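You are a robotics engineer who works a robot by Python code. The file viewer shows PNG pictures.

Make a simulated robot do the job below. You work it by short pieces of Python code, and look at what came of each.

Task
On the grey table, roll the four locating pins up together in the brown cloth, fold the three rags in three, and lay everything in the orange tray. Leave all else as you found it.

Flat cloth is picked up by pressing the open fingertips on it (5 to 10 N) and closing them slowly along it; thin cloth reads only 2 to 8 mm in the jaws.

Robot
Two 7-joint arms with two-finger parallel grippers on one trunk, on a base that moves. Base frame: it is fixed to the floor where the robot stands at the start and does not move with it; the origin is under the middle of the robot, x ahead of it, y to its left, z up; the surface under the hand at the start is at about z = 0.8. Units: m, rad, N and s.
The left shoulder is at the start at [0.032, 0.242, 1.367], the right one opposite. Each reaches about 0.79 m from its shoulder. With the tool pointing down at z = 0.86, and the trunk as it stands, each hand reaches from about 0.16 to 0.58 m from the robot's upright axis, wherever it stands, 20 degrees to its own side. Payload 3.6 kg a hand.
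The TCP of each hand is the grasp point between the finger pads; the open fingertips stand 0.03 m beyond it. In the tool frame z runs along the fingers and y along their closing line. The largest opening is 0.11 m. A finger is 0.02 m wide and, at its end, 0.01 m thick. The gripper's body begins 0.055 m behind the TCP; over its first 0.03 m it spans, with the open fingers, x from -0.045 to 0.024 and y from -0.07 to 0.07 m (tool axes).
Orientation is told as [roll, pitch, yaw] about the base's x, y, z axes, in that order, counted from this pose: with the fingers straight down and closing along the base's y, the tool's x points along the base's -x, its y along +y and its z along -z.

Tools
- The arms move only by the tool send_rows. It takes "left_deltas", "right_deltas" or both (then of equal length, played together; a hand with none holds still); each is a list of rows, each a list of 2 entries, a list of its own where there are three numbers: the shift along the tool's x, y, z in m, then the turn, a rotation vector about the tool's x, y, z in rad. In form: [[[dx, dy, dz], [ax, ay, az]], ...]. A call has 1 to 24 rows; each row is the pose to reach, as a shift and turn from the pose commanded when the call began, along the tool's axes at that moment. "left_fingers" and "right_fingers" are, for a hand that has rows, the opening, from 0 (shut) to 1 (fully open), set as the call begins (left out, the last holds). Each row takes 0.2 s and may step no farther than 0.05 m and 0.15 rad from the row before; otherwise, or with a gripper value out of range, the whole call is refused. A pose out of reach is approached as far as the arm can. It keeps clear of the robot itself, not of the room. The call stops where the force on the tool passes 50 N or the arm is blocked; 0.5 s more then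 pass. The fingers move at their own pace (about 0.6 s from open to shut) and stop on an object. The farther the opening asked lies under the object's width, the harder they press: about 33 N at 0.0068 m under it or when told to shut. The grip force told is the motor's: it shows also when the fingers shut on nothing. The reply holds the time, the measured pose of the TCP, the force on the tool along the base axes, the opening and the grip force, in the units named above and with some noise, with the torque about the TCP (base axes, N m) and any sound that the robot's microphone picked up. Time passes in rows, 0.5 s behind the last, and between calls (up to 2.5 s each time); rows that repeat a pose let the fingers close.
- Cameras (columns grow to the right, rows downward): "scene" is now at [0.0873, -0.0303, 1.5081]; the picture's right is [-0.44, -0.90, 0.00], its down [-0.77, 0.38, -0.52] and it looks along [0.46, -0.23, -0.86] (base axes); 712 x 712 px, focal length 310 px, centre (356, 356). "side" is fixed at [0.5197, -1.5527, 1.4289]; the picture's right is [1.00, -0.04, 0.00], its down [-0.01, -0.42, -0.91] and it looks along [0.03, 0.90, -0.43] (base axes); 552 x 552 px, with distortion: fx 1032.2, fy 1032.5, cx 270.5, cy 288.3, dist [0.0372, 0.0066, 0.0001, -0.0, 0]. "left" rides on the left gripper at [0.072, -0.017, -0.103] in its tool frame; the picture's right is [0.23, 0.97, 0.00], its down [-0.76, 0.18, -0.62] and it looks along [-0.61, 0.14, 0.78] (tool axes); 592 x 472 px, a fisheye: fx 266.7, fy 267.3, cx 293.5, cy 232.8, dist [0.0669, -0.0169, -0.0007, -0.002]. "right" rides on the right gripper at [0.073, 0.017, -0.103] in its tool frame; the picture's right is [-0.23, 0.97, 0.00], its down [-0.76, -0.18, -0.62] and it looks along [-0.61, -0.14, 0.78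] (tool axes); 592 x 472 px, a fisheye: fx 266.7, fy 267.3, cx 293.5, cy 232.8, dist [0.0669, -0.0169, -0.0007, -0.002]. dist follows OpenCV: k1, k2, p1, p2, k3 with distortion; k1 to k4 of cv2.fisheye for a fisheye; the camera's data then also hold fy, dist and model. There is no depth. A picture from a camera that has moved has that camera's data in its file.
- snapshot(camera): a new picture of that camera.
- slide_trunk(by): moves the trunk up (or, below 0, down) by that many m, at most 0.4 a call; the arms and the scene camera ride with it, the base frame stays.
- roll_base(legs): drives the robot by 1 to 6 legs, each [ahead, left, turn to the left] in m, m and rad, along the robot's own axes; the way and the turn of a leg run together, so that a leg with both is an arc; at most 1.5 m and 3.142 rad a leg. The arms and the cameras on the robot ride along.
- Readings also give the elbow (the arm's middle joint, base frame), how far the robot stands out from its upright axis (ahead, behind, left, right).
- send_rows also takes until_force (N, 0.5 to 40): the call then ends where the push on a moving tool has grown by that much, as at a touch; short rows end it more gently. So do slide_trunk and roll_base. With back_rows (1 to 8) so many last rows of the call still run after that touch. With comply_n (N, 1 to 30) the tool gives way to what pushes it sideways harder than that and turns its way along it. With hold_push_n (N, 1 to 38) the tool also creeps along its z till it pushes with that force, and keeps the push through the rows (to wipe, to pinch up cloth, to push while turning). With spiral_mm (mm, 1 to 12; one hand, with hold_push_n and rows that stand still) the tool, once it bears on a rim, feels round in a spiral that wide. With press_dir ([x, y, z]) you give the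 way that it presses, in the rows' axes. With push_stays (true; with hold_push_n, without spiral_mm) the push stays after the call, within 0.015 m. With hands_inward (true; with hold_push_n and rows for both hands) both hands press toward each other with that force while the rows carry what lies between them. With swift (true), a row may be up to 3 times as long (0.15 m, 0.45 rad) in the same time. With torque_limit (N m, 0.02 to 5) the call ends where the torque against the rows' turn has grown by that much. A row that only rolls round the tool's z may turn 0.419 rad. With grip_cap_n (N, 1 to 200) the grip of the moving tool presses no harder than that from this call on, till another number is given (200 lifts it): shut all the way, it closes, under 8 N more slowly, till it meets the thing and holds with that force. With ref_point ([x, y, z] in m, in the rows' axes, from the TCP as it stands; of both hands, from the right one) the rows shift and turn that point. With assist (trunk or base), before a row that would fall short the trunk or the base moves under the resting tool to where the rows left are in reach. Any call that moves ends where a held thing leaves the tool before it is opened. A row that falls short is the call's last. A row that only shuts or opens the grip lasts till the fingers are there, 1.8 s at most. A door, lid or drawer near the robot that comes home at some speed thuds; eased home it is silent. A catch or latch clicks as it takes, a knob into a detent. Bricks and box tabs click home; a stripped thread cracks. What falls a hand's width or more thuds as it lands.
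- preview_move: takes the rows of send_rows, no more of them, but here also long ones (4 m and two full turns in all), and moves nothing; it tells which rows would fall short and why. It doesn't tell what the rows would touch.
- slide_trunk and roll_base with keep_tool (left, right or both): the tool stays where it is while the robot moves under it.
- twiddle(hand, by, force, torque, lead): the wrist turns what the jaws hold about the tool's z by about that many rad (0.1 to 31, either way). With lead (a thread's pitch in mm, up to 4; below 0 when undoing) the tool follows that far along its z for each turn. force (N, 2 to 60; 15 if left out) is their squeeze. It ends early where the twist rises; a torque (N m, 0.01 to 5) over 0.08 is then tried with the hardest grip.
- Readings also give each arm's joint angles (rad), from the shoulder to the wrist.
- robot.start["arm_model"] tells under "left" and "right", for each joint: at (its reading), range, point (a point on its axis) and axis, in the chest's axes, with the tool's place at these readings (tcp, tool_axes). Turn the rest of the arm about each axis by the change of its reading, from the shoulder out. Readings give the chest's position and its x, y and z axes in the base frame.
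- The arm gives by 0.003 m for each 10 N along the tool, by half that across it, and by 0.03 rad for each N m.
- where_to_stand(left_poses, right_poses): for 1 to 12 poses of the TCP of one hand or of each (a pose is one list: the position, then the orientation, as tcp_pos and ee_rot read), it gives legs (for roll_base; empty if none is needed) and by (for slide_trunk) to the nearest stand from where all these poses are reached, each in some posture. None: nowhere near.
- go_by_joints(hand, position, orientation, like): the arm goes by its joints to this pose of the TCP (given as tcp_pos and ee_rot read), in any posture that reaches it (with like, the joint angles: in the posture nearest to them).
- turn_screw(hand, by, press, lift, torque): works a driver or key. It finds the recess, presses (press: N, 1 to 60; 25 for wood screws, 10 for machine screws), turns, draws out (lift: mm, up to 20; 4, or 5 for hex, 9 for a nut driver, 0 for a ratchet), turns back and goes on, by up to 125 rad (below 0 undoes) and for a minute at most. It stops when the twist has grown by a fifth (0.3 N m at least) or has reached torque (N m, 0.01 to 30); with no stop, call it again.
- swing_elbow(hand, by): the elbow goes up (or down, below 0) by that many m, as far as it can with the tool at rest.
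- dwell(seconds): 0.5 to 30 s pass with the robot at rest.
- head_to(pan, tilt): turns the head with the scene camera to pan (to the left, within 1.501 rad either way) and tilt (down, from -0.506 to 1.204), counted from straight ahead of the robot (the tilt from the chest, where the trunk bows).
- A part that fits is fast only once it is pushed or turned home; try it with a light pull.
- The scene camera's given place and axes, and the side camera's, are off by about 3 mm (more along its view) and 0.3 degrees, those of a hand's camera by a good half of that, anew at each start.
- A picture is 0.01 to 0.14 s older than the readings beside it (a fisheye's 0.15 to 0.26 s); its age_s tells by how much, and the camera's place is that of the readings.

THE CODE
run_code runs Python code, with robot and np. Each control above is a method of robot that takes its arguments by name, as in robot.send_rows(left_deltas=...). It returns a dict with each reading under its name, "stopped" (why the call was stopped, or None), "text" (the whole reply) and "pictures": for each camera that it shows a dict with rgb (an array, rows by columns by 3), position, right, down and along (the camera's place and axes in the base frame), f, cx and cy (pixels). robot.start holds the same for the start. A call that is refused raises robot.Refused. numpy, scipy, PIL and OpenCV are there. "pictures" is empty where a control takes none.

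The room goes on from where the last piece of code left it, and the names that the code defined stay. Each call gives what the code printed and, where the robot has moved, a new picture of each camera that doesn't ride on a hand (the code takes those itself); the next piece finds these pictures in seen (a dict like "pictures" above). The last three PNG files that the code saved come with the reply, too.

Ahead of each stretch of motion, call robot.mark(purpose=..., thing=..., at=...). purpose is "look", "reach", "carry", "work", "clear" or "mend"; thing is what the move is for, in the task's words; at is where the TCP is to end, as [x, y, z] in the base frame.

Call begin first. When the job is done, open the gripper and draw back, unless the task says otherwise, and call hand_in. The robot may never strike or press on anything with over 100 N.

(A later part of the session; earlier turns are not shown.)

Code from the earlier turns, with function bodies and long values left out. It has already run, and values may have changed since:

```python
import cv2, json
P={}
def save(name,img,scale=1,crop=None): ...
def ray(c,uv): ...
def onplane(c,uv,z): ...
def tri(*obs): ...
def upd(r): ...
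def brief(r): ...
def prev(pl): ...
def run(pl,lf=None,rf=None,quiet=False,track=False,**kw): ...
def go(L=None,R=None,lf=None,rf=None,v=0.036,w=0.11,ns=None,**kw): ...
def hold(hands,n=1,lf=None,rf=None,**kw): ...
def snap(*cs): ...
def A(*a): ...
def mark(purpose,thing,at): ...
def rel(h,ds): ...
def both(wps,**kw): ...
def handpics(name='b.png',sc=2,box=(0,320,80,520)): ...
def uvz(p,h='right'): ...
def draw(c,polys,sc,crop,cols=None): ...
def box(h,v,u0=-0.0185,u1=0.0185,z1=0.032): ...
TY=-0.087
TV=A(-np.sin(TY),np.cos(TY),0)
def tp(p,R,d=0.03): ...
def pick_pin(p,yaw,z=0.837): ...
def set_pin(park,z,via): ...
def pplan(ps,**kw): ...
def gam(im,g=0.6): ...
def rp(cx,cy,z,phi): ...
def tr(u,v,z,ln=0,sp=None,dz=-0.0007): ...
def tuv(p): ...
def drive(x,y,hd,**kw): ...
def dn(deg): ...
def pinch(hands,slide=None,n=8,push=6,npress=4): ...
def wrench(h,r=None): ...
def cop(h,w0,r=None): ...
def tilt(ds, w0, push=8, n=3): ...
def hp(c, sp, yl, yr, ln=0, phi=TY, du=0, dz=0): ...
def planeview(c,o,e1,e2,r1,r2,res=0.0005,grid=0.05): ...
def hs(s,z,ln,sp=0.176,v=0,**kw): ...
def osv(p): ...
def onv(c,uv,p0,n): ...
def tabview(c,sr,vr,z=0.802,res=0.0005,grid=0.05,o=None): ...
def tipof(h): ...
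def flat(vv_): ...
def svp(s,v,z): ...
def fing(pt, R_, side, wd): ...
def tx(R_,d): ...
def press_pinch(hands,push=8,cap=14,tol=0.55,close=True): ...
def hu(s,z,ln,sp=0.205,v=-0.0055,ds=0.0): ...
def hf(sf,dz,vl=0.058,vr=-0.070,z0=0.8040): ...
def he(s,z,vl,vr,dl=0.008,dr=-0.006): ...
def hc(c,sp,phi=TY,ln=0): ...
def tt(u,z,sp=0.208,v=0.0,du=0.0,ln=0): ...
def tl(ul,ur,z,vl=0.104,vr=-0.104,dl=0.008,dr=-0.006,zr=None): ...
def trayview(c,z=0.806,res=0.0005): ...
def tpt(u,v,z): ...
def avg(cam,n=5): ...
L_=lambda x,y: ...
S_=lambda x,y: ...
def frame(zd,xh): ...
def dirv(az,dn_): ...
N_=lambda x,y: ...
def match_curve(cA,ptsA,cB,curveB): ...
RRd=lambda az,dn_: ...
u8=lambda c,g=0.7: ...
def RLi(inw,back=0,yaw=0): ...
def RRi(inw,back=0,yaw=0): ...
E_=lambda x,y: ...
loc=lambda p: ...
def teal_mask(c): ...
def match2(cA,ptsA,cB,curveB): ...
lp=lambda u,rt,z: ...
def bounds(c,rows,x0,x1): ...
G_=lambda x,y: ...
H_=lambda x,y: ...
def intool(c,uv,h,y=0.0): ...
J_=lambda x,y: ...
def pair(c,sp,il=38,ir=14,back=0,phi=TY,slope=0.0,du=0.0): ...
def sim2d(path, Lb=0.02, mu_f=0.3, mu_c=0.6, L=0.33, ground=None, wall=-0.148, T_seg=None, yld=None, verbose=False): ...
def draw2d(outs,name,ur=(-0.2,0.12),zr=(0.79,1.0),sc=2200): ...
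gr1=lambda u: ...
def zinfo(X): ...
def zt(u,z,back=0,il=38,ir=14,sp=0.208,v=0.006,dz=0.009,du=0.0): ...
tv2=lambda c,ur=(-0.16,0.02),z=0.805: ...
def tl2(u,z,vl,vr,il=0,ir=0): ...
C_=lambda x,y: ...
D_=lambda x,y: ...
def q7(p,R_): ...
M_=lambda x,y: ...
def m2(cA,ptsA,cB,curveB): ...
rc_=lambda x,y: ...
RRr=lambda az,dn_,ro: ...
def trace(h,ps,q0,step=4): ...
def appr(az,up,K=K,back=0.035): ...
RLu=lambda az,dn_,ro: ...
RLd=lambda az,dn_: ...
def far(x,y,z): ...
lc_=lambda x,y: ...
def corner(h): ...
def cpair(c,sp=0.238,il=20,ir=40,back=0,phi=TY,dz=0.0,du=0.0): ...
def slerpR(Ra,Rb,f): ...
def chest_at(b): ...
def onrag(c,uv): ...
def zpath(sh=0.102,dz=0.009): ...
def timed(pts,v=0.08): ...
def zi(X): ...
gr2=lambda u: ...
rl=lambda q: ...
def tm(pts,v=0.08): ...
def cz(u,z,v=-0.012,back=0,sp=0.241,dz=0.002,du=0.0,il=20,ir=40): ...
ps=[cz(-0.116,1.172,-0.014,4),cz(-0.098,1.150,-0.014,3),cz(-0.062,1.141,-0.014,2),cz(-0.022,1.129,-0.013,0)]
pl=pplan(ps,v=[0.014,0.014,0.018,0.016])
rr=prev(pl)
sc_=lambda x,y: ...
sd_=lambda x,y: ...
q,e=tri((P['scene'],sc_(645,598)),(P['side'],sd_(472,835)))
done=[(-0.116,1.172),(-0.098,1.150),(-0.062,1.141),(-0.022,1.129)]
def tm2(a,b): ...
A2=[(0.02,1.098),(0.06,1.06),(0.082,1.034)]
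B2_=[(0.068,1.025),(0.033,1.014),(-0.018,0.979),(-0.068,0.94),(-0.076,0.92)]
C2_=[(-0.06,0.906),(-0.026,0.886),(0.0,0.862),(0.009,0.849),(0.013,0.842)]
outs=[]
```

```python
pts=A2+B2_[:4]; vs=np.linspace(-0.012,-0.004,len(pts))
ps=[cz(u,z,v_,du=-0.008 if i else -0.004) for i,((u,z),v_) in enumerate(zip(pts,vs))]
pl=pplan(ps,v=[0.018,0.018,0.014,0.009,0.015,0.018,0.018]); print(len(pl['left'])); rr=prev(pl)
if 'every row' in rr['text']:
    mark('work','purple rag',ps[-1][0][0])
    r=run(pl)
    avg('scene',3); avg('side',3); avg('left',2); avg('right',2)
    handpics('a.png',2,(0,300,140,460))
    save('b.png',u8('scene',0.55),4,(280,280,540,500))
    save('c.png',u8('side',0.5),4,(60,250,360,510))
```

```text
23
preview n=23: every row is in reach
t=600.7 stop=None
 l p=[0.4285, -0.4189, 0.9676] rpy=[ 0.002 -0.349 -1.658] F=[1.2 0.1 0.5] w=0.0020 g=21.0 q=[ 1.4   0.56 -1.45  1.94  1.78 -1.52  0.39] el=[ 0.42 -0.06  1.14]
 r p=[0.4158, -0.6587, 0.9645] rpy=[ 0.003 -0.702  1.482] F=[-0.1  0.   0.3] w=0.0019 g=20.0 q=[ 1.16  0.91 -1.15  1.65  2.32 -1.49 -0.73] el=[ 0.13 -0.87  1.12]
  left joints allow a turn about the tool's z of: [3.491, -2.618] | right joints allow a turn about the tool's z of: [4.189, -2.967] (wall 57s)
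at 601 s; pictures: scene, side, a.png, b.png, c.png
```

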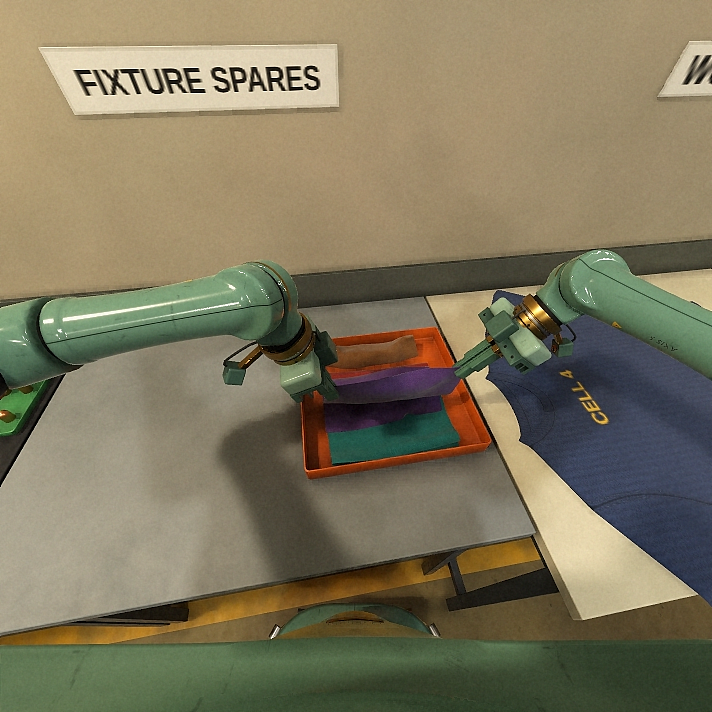

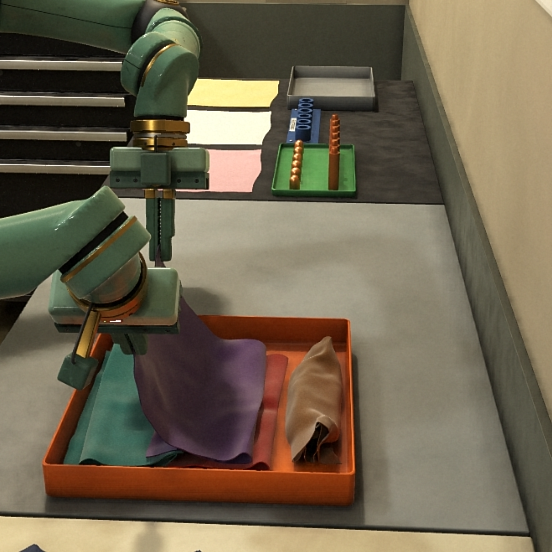

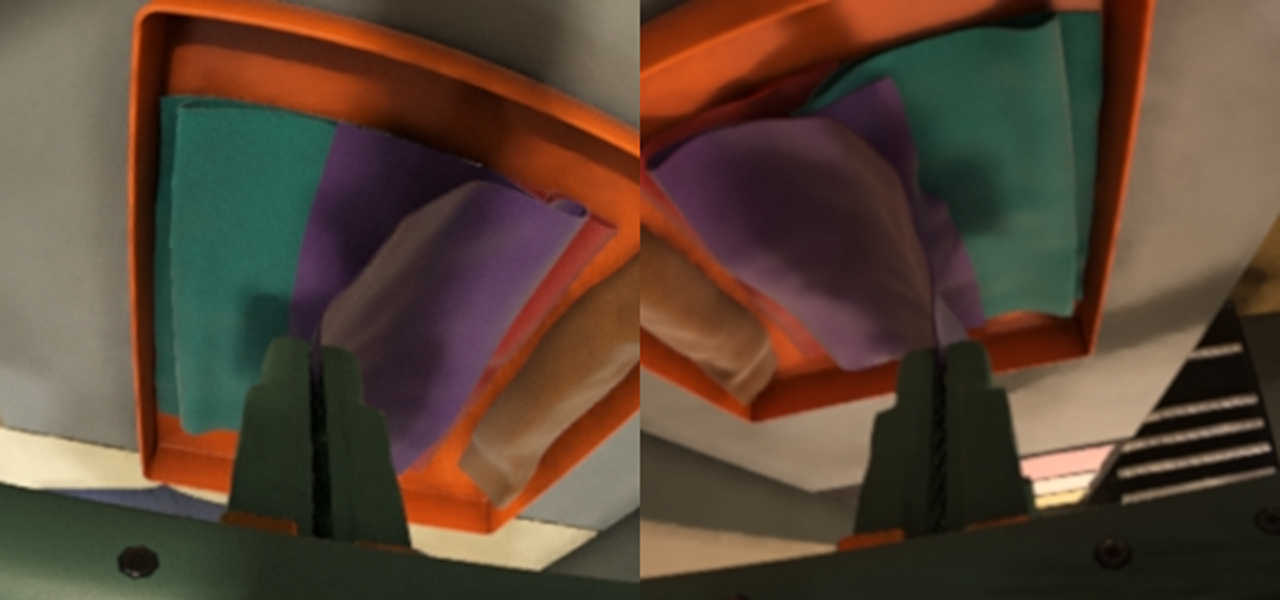

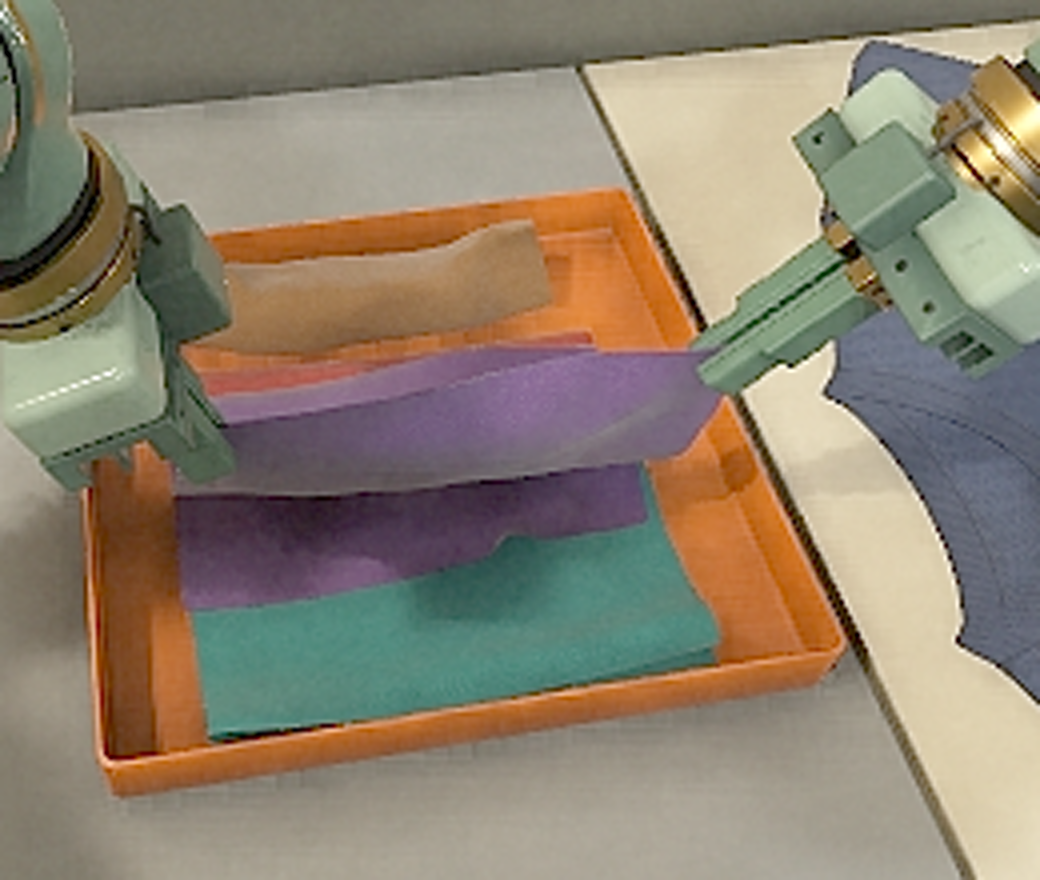

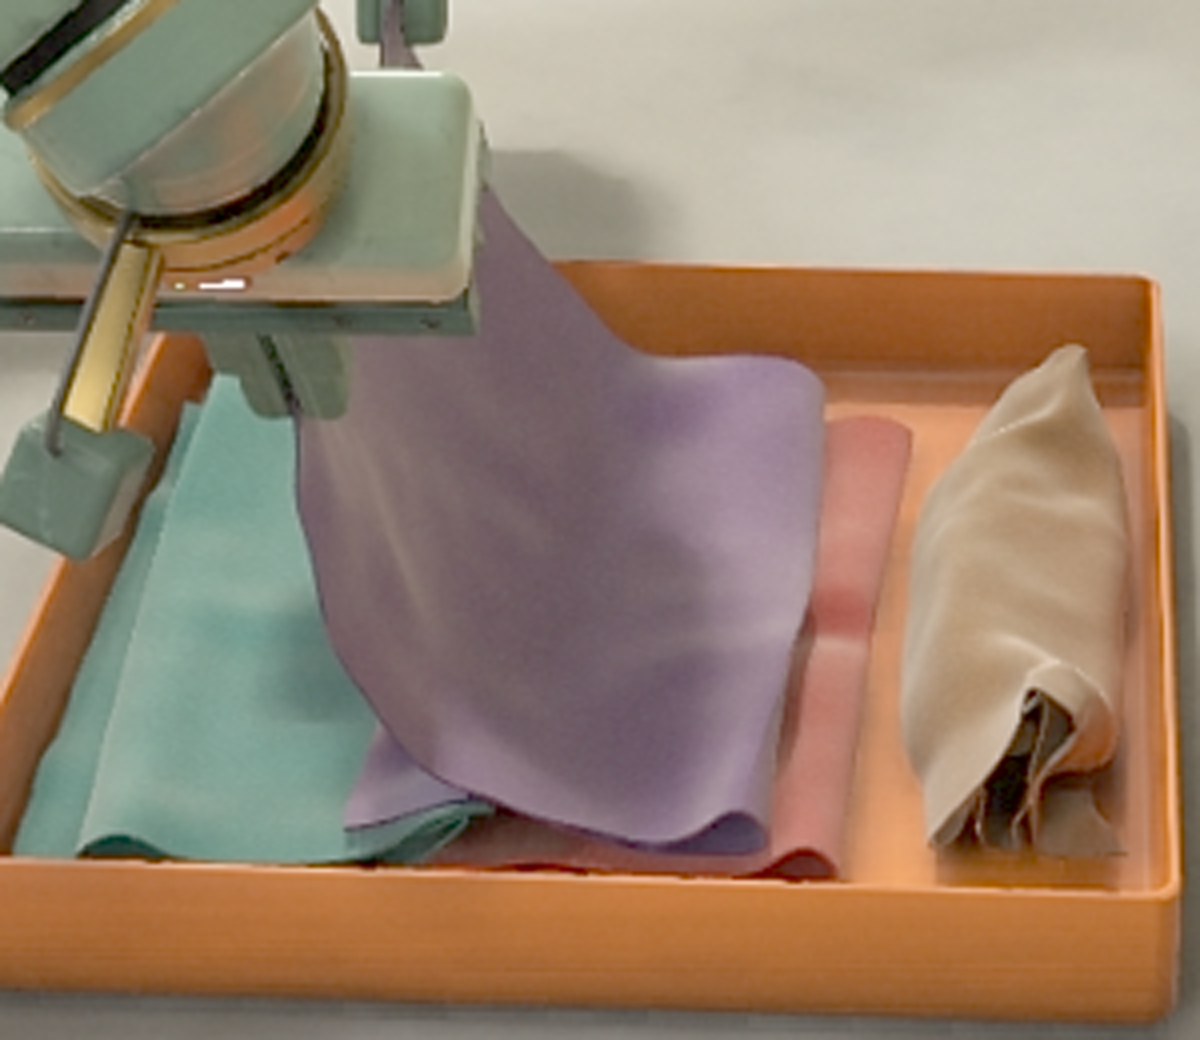

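```python
sd_=lambda x,y:(60+x/4,250+y/4); sc_=lambda x,y:(280+x/4,280+y/4)
def atv(c,uv,v):
    o_,d_=ray(c,uv); o2=tpt(0,v,0); t=((o2-o_)@TV)/(d_@TV); q=o_+t*d_; return np.round([tuv(q)[0],q[2]],4)
for nm,uv,v in [('edgeR',(345,830),-0.122),('foldR',(768,838),-0.122),('foldRtop',(738,812),-0.122),('sagR',(650,848),-0.122),('bumpR',(480,798),-0.122),('foldL',(823,390),0.115),('foldLtop',(770,355),0.115),('redR',(838,870),-0.129),('redL',(912,432),0.113)]: print(nm,atv(P['side'],sd_(*uv),v))
lc_=lambda x,y:(140+x/2,y/2); rc_=lambda x,y:(140+(x-640)/2,y/2)
for nm,uv,z in [('edgeL',(338,124),0.811),('foldL',(588,212),0.826),('edgeMid',(292,300),0.812),('redFL',(615,228),0.808)]: print('left cam',nm,tuv(onplane(P['left'],lc_(*uv),z)))
for nm,uv,z in [('edgeR',(890,78),0.813),('foldR',(648,165),0.82),('edgeL',(985,325),0.811),('foldL',(845,368),0.826)]: print('right cam',nm,tuv(onplane(P['right'],rc_(*uv),z)))
```

```text
edgeR [-0.059  0.813]
foldR [0.052 0.815]
foldRtop [0.044 0.823]
sagR [0.021 0.811]
bumpR [-0.023  0.825]
foldL [0.052 0.818]
foldLtop [0.036 0.83 ]
redR [0.07 0.81]
redL [0.08  0.805]
left cam edgeL [-0.072  0.121]
left cam foldL [0.044 0.125]
left cam edgeMid [-0.072  0.017]
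left cam redFL [0.074 0.116]
right cam edgeR [-0.061 -0.113]
right cam foldR [ 0.044 -0.119]
right cam edgeL [-0.071  0.13 ]
right cam foldL [0.043 0.12 ]
at 601 s; pictures: none, as the robot has not moved
```

```python
ps=[cz(-0.075,0.935,-0.003,du=-0.013),cz(-0.077,0.919,-0.003,du=-0.012),cz(-0.061,0.905,-0.002,du=-0.010),cz(-0.027,0.886,-0.002,du=-0.008),cz(-0.001,0.863,-0.002,du=-0.007),cz(0.008,0.850,-0.002,du=-0.006)]
pl=pplan(ps,v=[0.006,0.009,0.011,0.014,0.013,0.008]); print(len(pl['left'])); rr=prev(pl)
if 'every row' in rr['text']:
    mark('work','purple rag',ps[-1][0][0])
    r=run(pl)
    avg('scene',3); avg('side',3); avg('left',2); avg('right',2)
    handpics('a.png',2,(0,300,140,460))
    save('b.png',u8('scene',0.55),4,(280,280,540,500))
    save('c.png',u8('side',0.5),4,(60,250,360,510))
```

```text
16
preview n=16: every row is in reach
t=604.5 stop=None
 l p=[0.506, -0.4245, 0.8785] rpy=[ 0.002 -0.351 -1.658] F=[1.  0.  0.9] w=0.0020 g=21.3 q=[ 1.24  0.46 -1.42  1.52  1.7  -1.38 -0.01] el=[ 0.41 -0.09  1.09]
 r p=[0.4904, -0.6633, 0.8743] rpy=[ 0.002 -0.702  1.483] F=[-0.3  0.1  0.5] w=0.0019 g=20.0 q=[ 1.13  0.59 -1.17  1.08  2.28 -1.52 -1.03] el=[ 0.2  -0.81  1.08]
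  left joints allow a turn about the tool's z of: [2.967, -2.967] | right joints allow a turn about the tool's z of: [4.363, -2.094] (wall 38s)
at 604 s; pictures: scene, side, a.png, b.png, c.png
```

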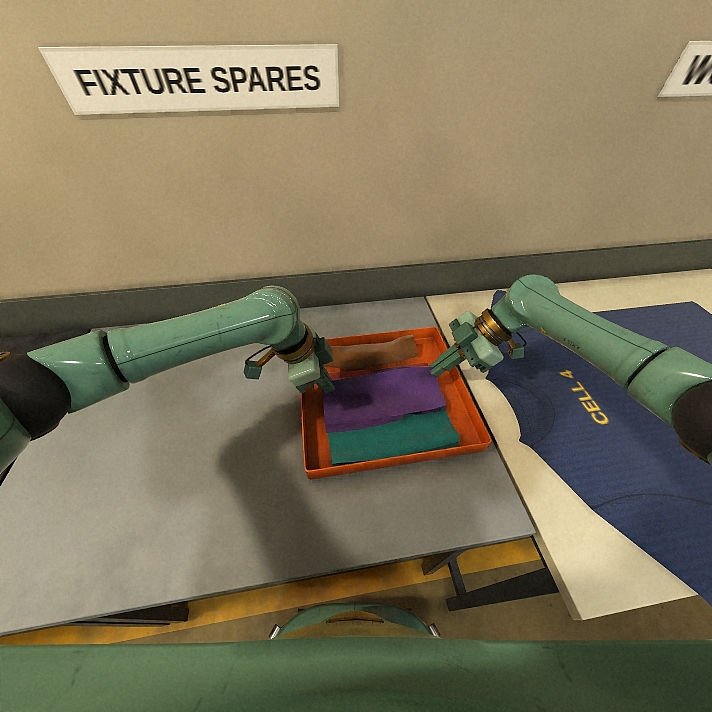

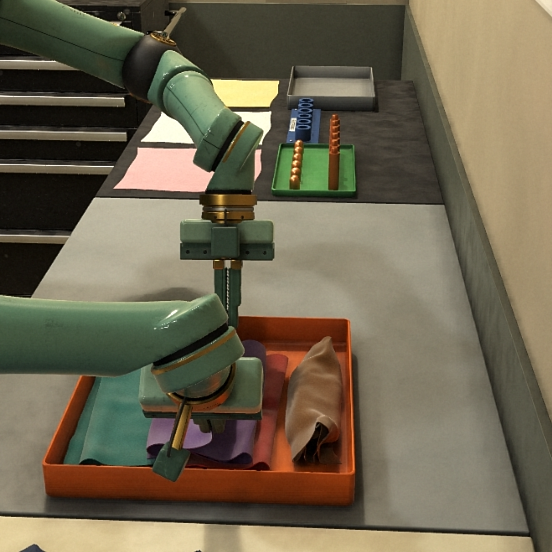

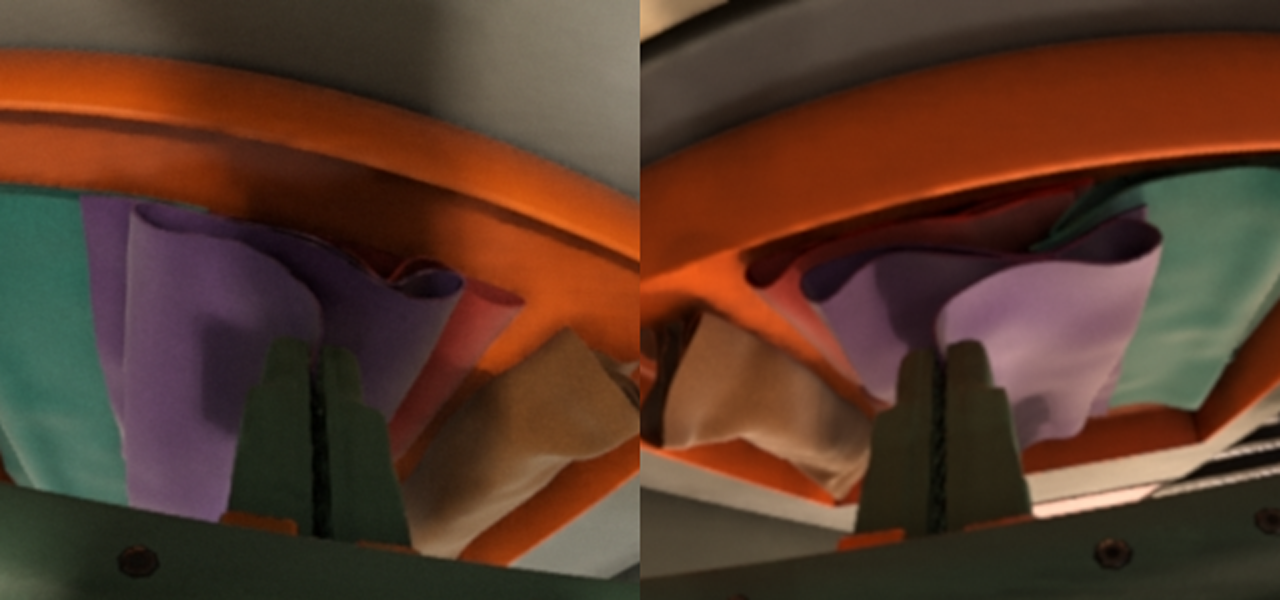

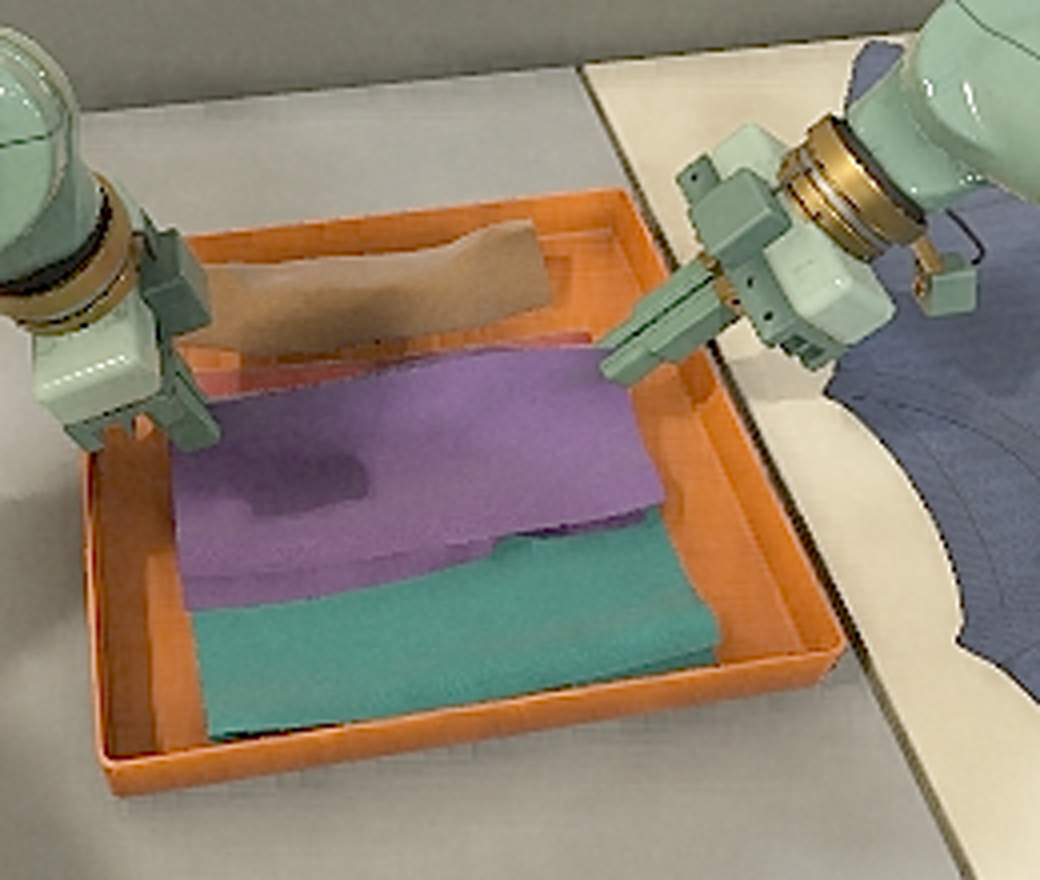

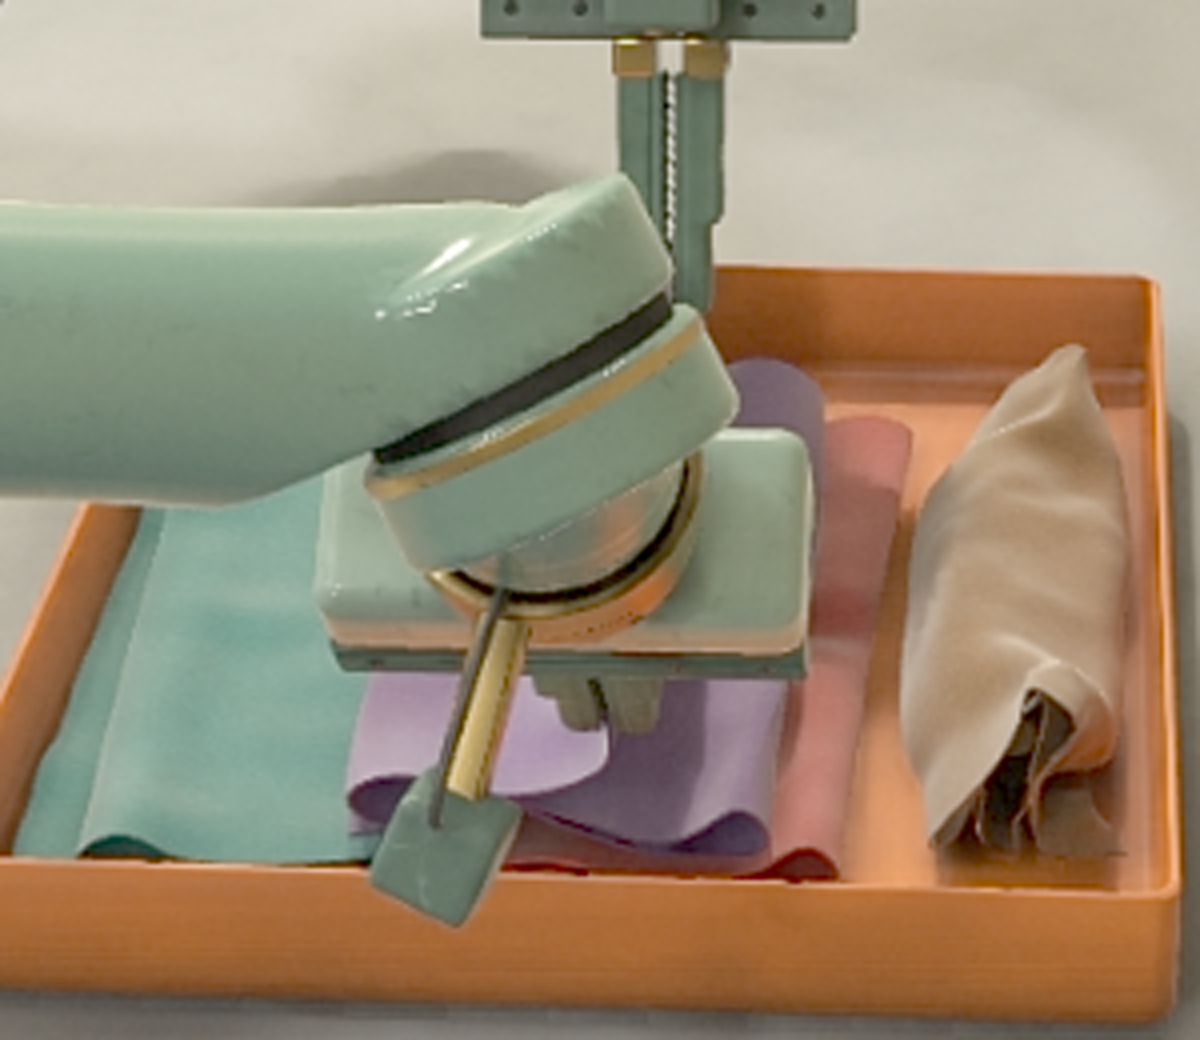

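```python
ps=[cz(0.016,0.847,-0.002,du=-0.006),cz(0.025,0.845,-0.002,du=-0.006),cz(0.033,0.844,-0.002,du=-0.006)]
pl=pplan(ps,v=0.012); print(len(pl['left']))
mark('clear','purple rag',ps[-1][0][0])
r=run(pl,lf=0.045,rf=0.045)
avg('scene',3); avg('side',3); avg('left',2); avg('right',2)
handpics('a.png',2,(0,300,140,460))
save('b.png',u8('scene',0.55),4,(280,280,540,500))
save('c.png',u8('side',0.5),4,(60,250,360,510))
```

```text
3
t=605.5 stop=None
 l p=[0.5305, -0.427, 0.8713] rpy=[-0.002 -0.35  -1.656] F=[0.9 0.3 0.8] w=0.0445 g=0.1 q=[ 1.24  0.42 -1.4   1.38  1.73 -1.37 -0.11] el=[ 0.41 -0.11  1.09]
 r p=[0.5159, -0.6653, 0.8675] rpy=[ 0.003 -0.702  1.483] F=[-0.2  0.   0.4] w=0.0453 g=0.0 q=[ 1.17  0.47 -1.15  0.85  2.3  -1.58 -1.1 ] el=[ 0.22 -0.78  1.08]
  left joints allow a turn about the tool's z of: [2.793, -3.142] | right joints allow a turn about the tool's z of: [4.363, -1.92] (wall 9s)
at 606 s; pictures: scene, side, a.png, b.png, c.png
```

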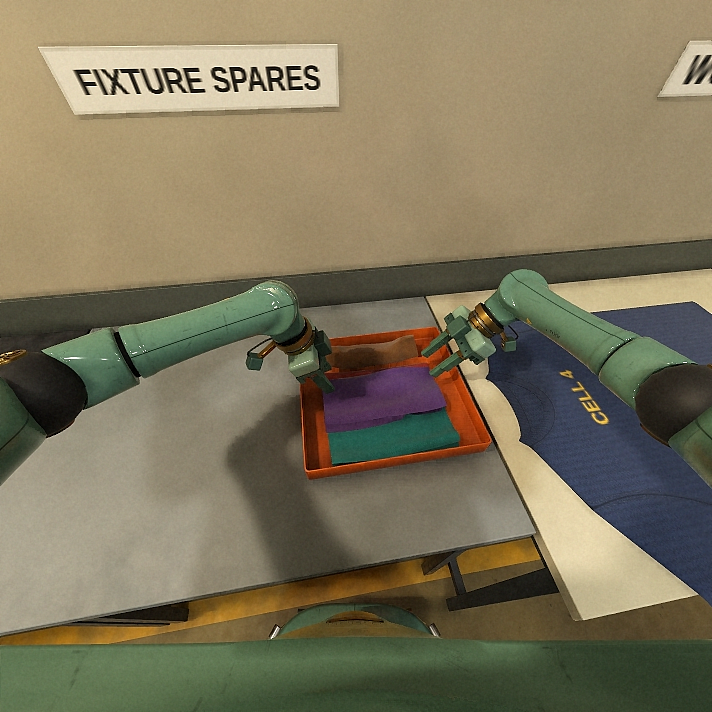

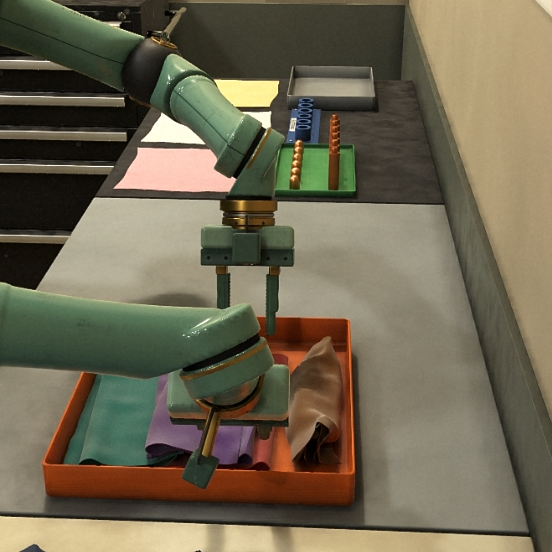

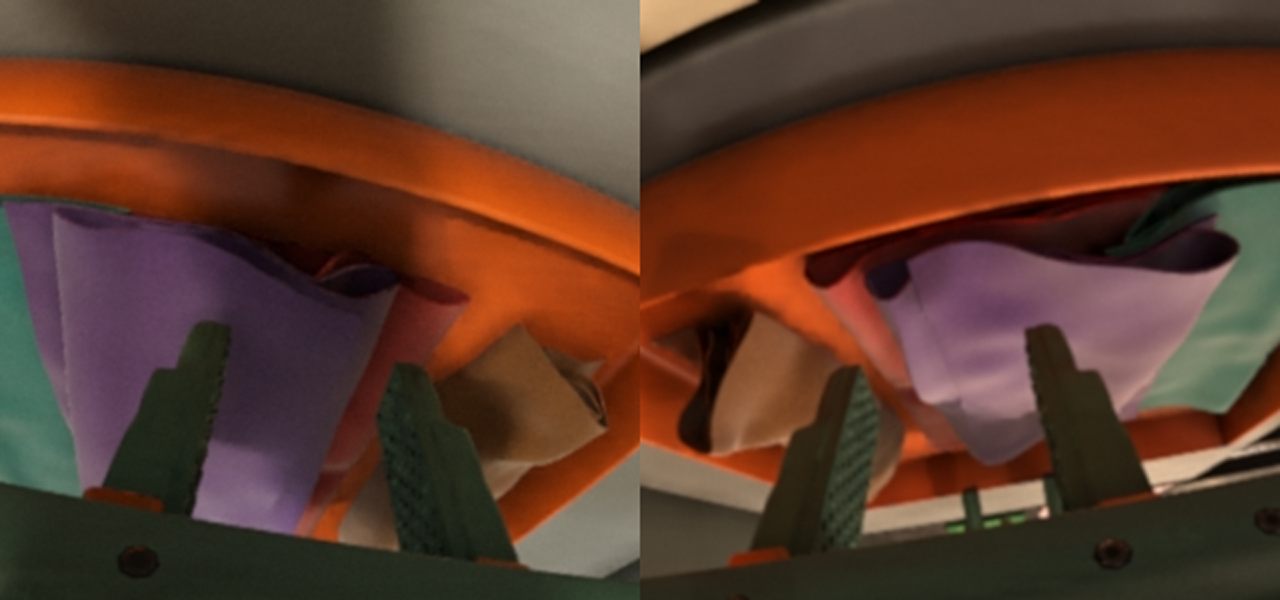

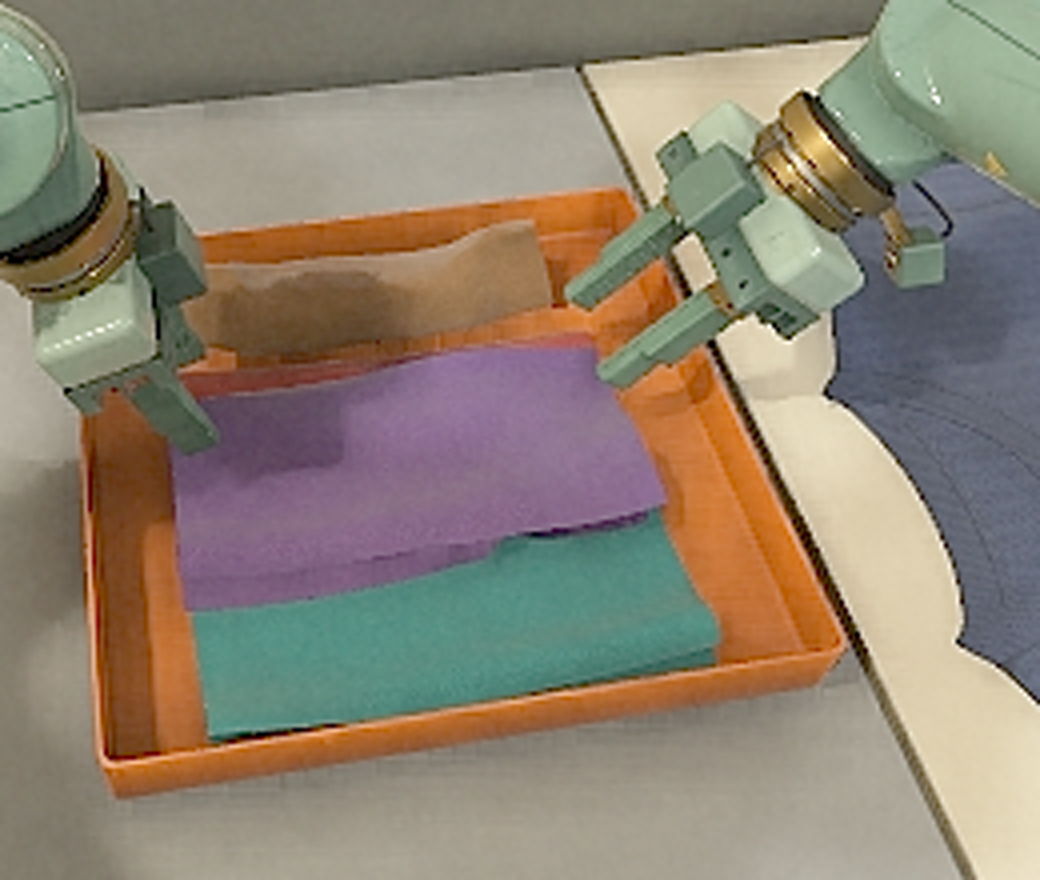

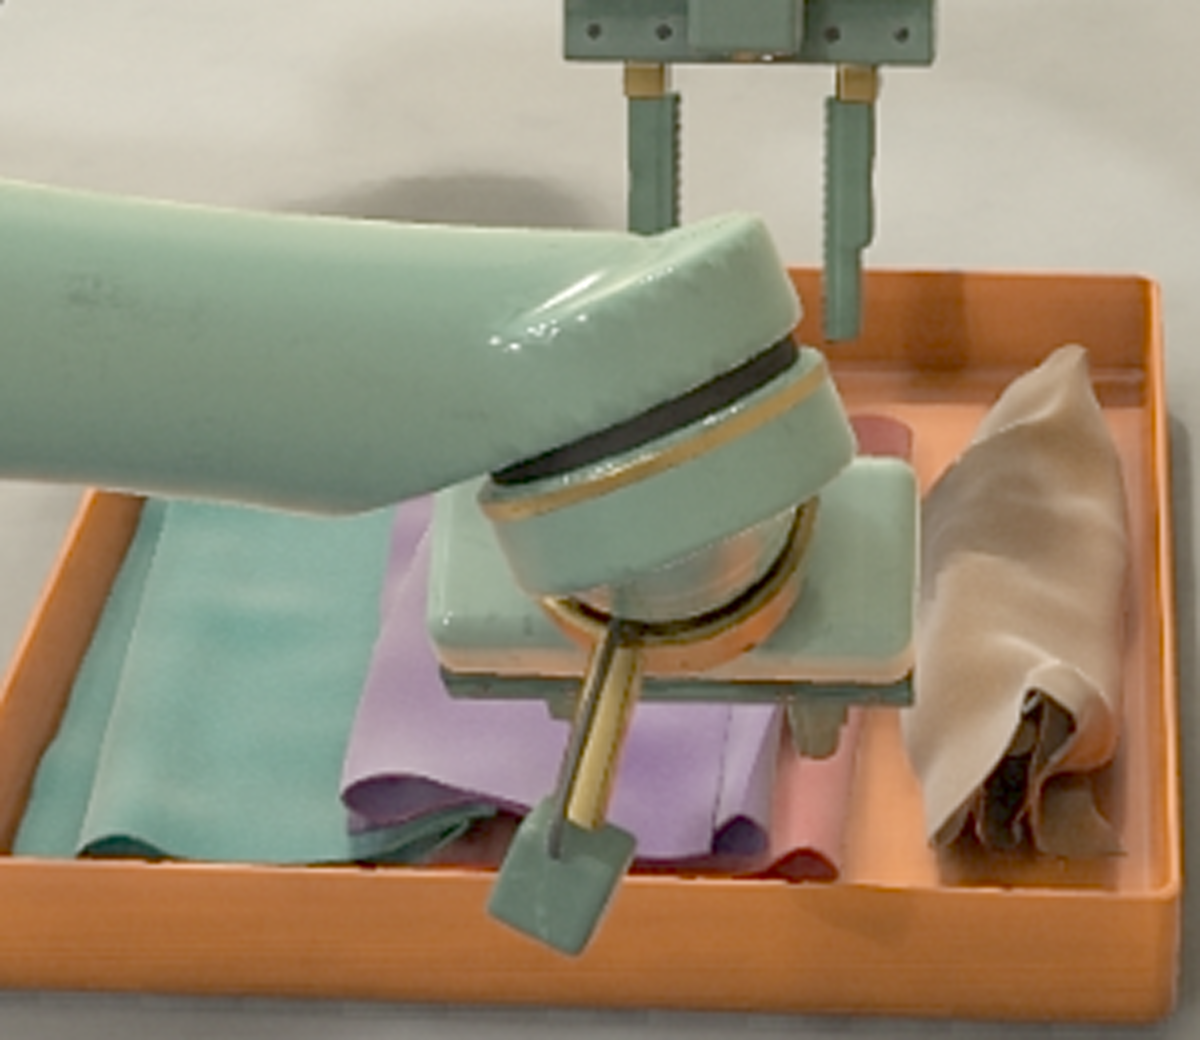

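```python
ps=[cz(0.025,0.895,0.0,sp=0.27),cz(-0.05,0.98,0.02,sp=0.35,il=20,ir=33),cz(-0.15,1.04,0.05,sp=0.43,il=20,ir=25)]
pl=pplan(ps,v=[0.022,0.036,0.036]); rr=prev(pl)
if 'every row' in rr['text']:
    mark('clear','purple rag',ps[-1][0][0])
    r=run(pl,lf=0.07,rf=0.07)
    avg('scene',5); avg('side',5); avg('left',3); avg('right',3)
    save('a.png',np.hstack([u8('left',0.6),u8('right',0.6)]),1.3)
    save('b.png',u8('scene',0.55),4.5,(280,300,520,500))
    save('c.png',u8('side',0.55),4,(35,295,365,515))
```

```text
preview n=11: every row is in reach
t=608.3 stop=None
 l p=[0.3642, -0.2653, 1.068] rpy=[ 0.    -0.349 -1.656] F=[1.  0.  0.8] w=0.0695 g=0.1 q=[ 1.58  1.12 -1.32  2.45  2.17 -1.62  0.4 ] el=[0.34 0.08 1.21]
 r p=[0.3271, -0.69, 1.0657] rpy=[ 0.    -0.438  1.484] F=[0.  0.  0.3] w=0.0703 g=0.0 q=[ 1.44  1.19 -1.2   2.07  2.42 -1.74 -0.32] el=[ 0.07 -0.91  1.19]
  left joints allow a turn about the tool's z of: [4.189, -2.793] | right joints allow a turn about the tool's z of: [3.491, -3.491] (wall 3s)
at 608 s; pictures: scene, side, a.png, b.png, c.png
```

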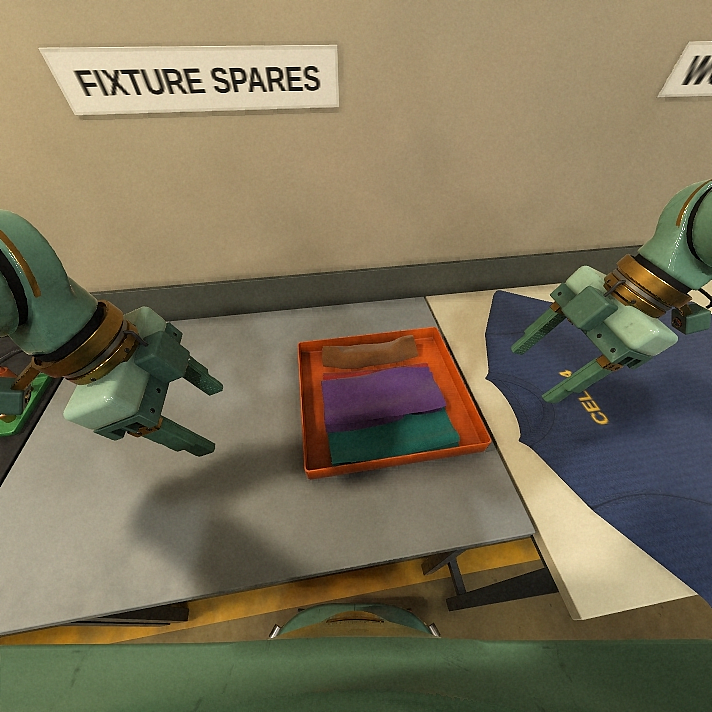

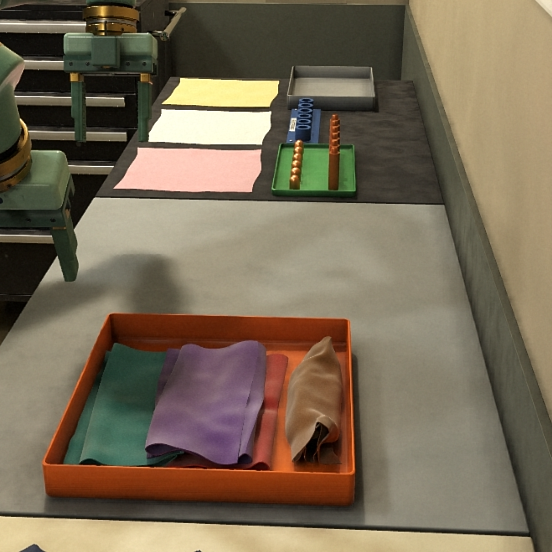

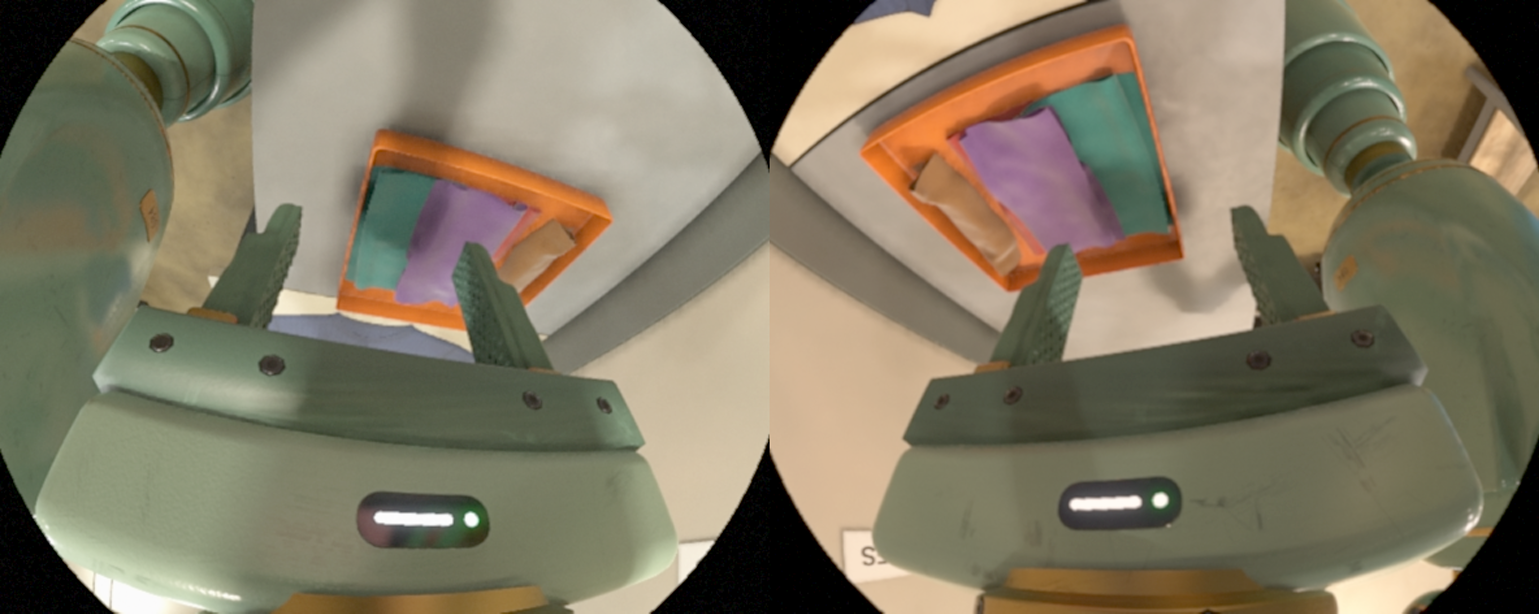

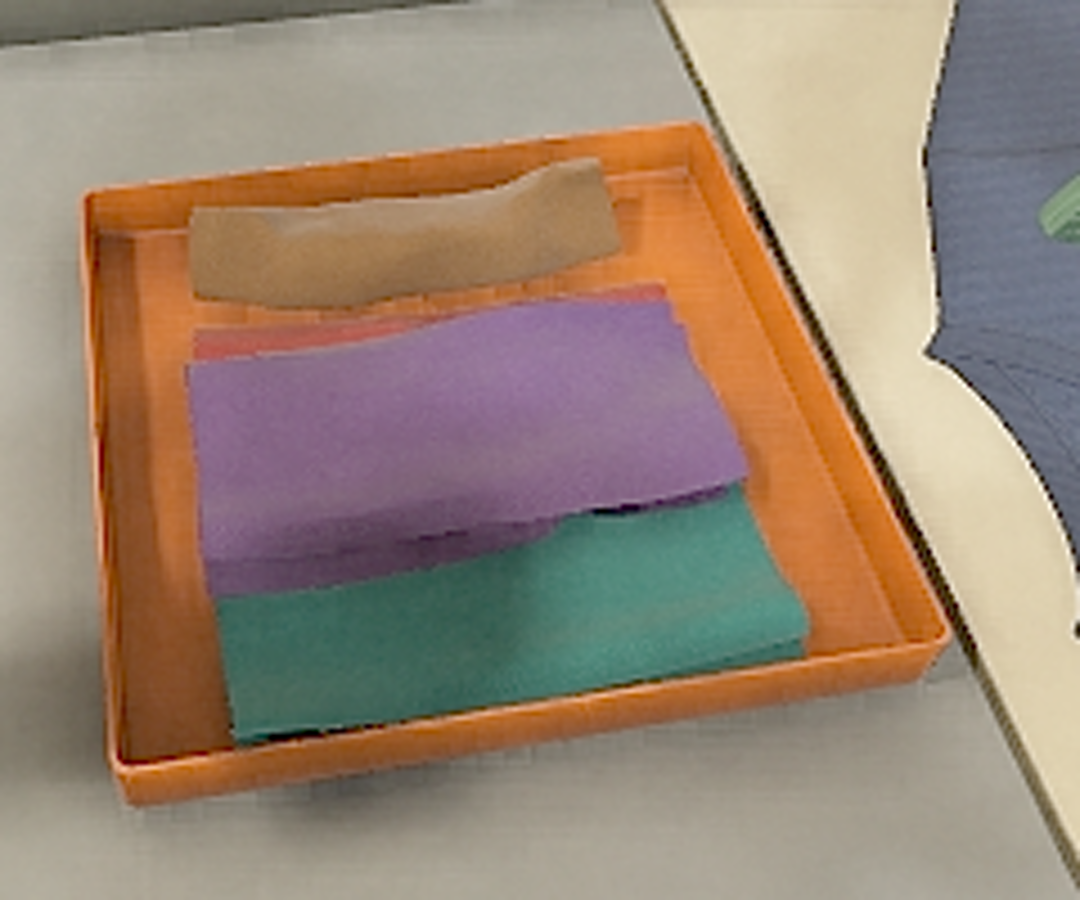

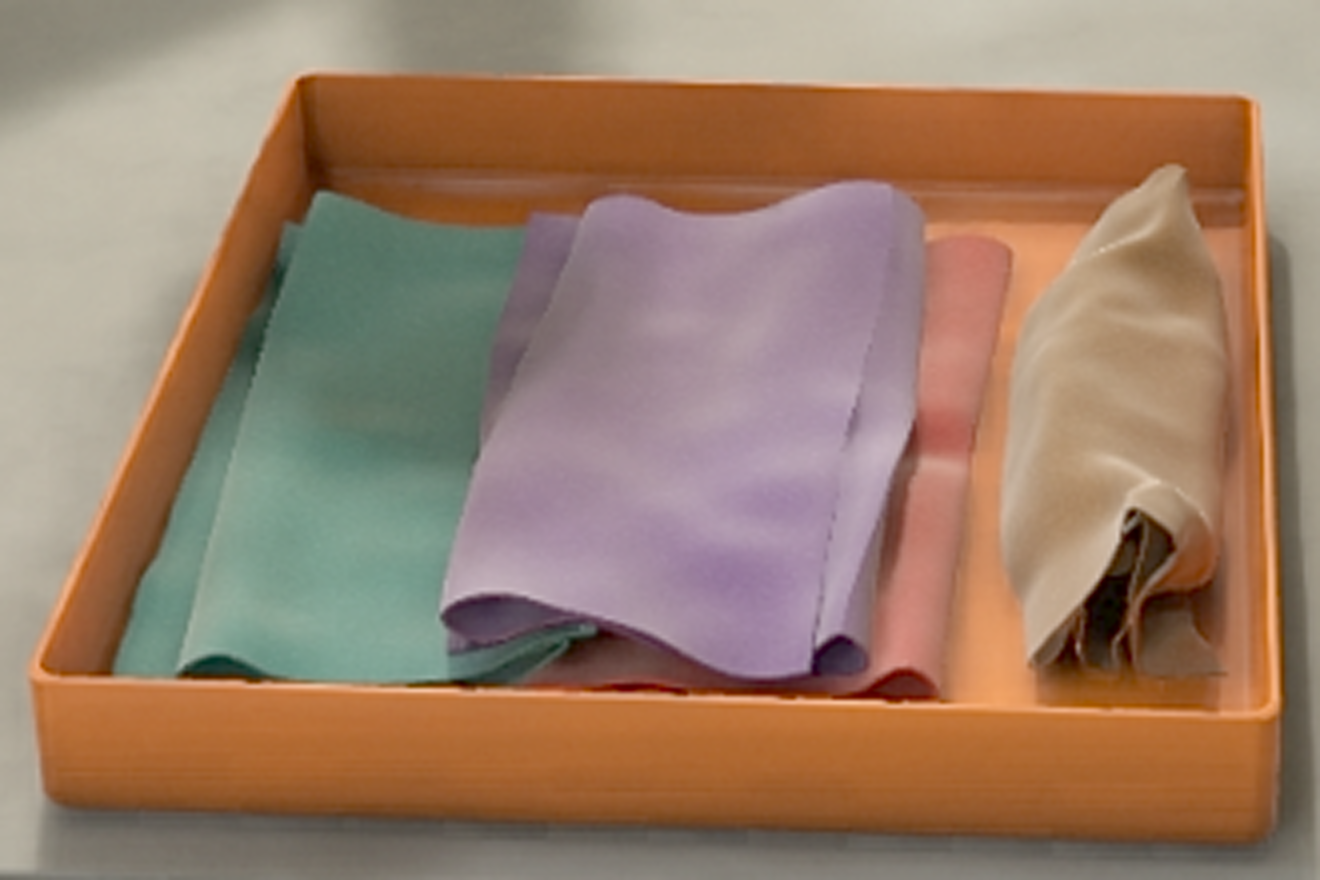

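```python
before=np.asarray(P['side']['rgb'],float).copy()
r=upd(robot.dwell(seconds=4))
avg('side',5); avg('scene',5)
now=np.asarray(P['side']['rgb'],float)
d=cv2.GaussianBlur(np.abs(now-before).mean(2),(0,0),1.2); print('max change in tray region',d[310:505,40:360].max())
sc_=lambda x,y:(280+x/4.5,300+y/4.5); sd_=lambda x,y:(35+x/4,295+y/4)
for nm,a,b in [('edge L',(210,597),(531,212)),('fold2 L',(203,560),(592,203)),('fold1 L',(187,366),(915,200)),('fold2 R',(747,478),(443,603)),('top edge R',(684,326),(812,672)),('fold1 R',(668,300),(860,645))]:
    q,e=tri((P['scene'],sc_(*a)),(P['side'],sd_(*b))); print(nm,np.round(tuv(q),3),round(q[2],3),e)
st0=np.asarray(robot.start['pictures']['side']['rgb'])
save('a.png',np.hstack([st0,now.astype(np.uint8)]),1.4)
save('b.png',gam(np.asarray(robot.start['pictures']['scene']['rgb']),0.8),1.4)
save('c.png',trayview('scene',0.815))
```

```text
max change in tray region 3.3859719889362543
edge L [-0.069  0.123] 0.811 [0.0024, 0.0024]
fold2 L [-0.051  0.124] 0.813 [0.0014, 0.0014]
fold1 L [0.051 0.122] 0.819 [0.0023, 0.0023]
fold2 R [-0.057 -0.122] 0.829 [0.0012, 0.0012]
top edge R [ 0.04  -0.128] 0.815 [0.0023, 0.0023]
fold1 R [ 0.052 -0.123] 0.821 [0.0029, 0.0029]
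at 612 s; pictures: scene, side, a.png, b.png, c.png
```

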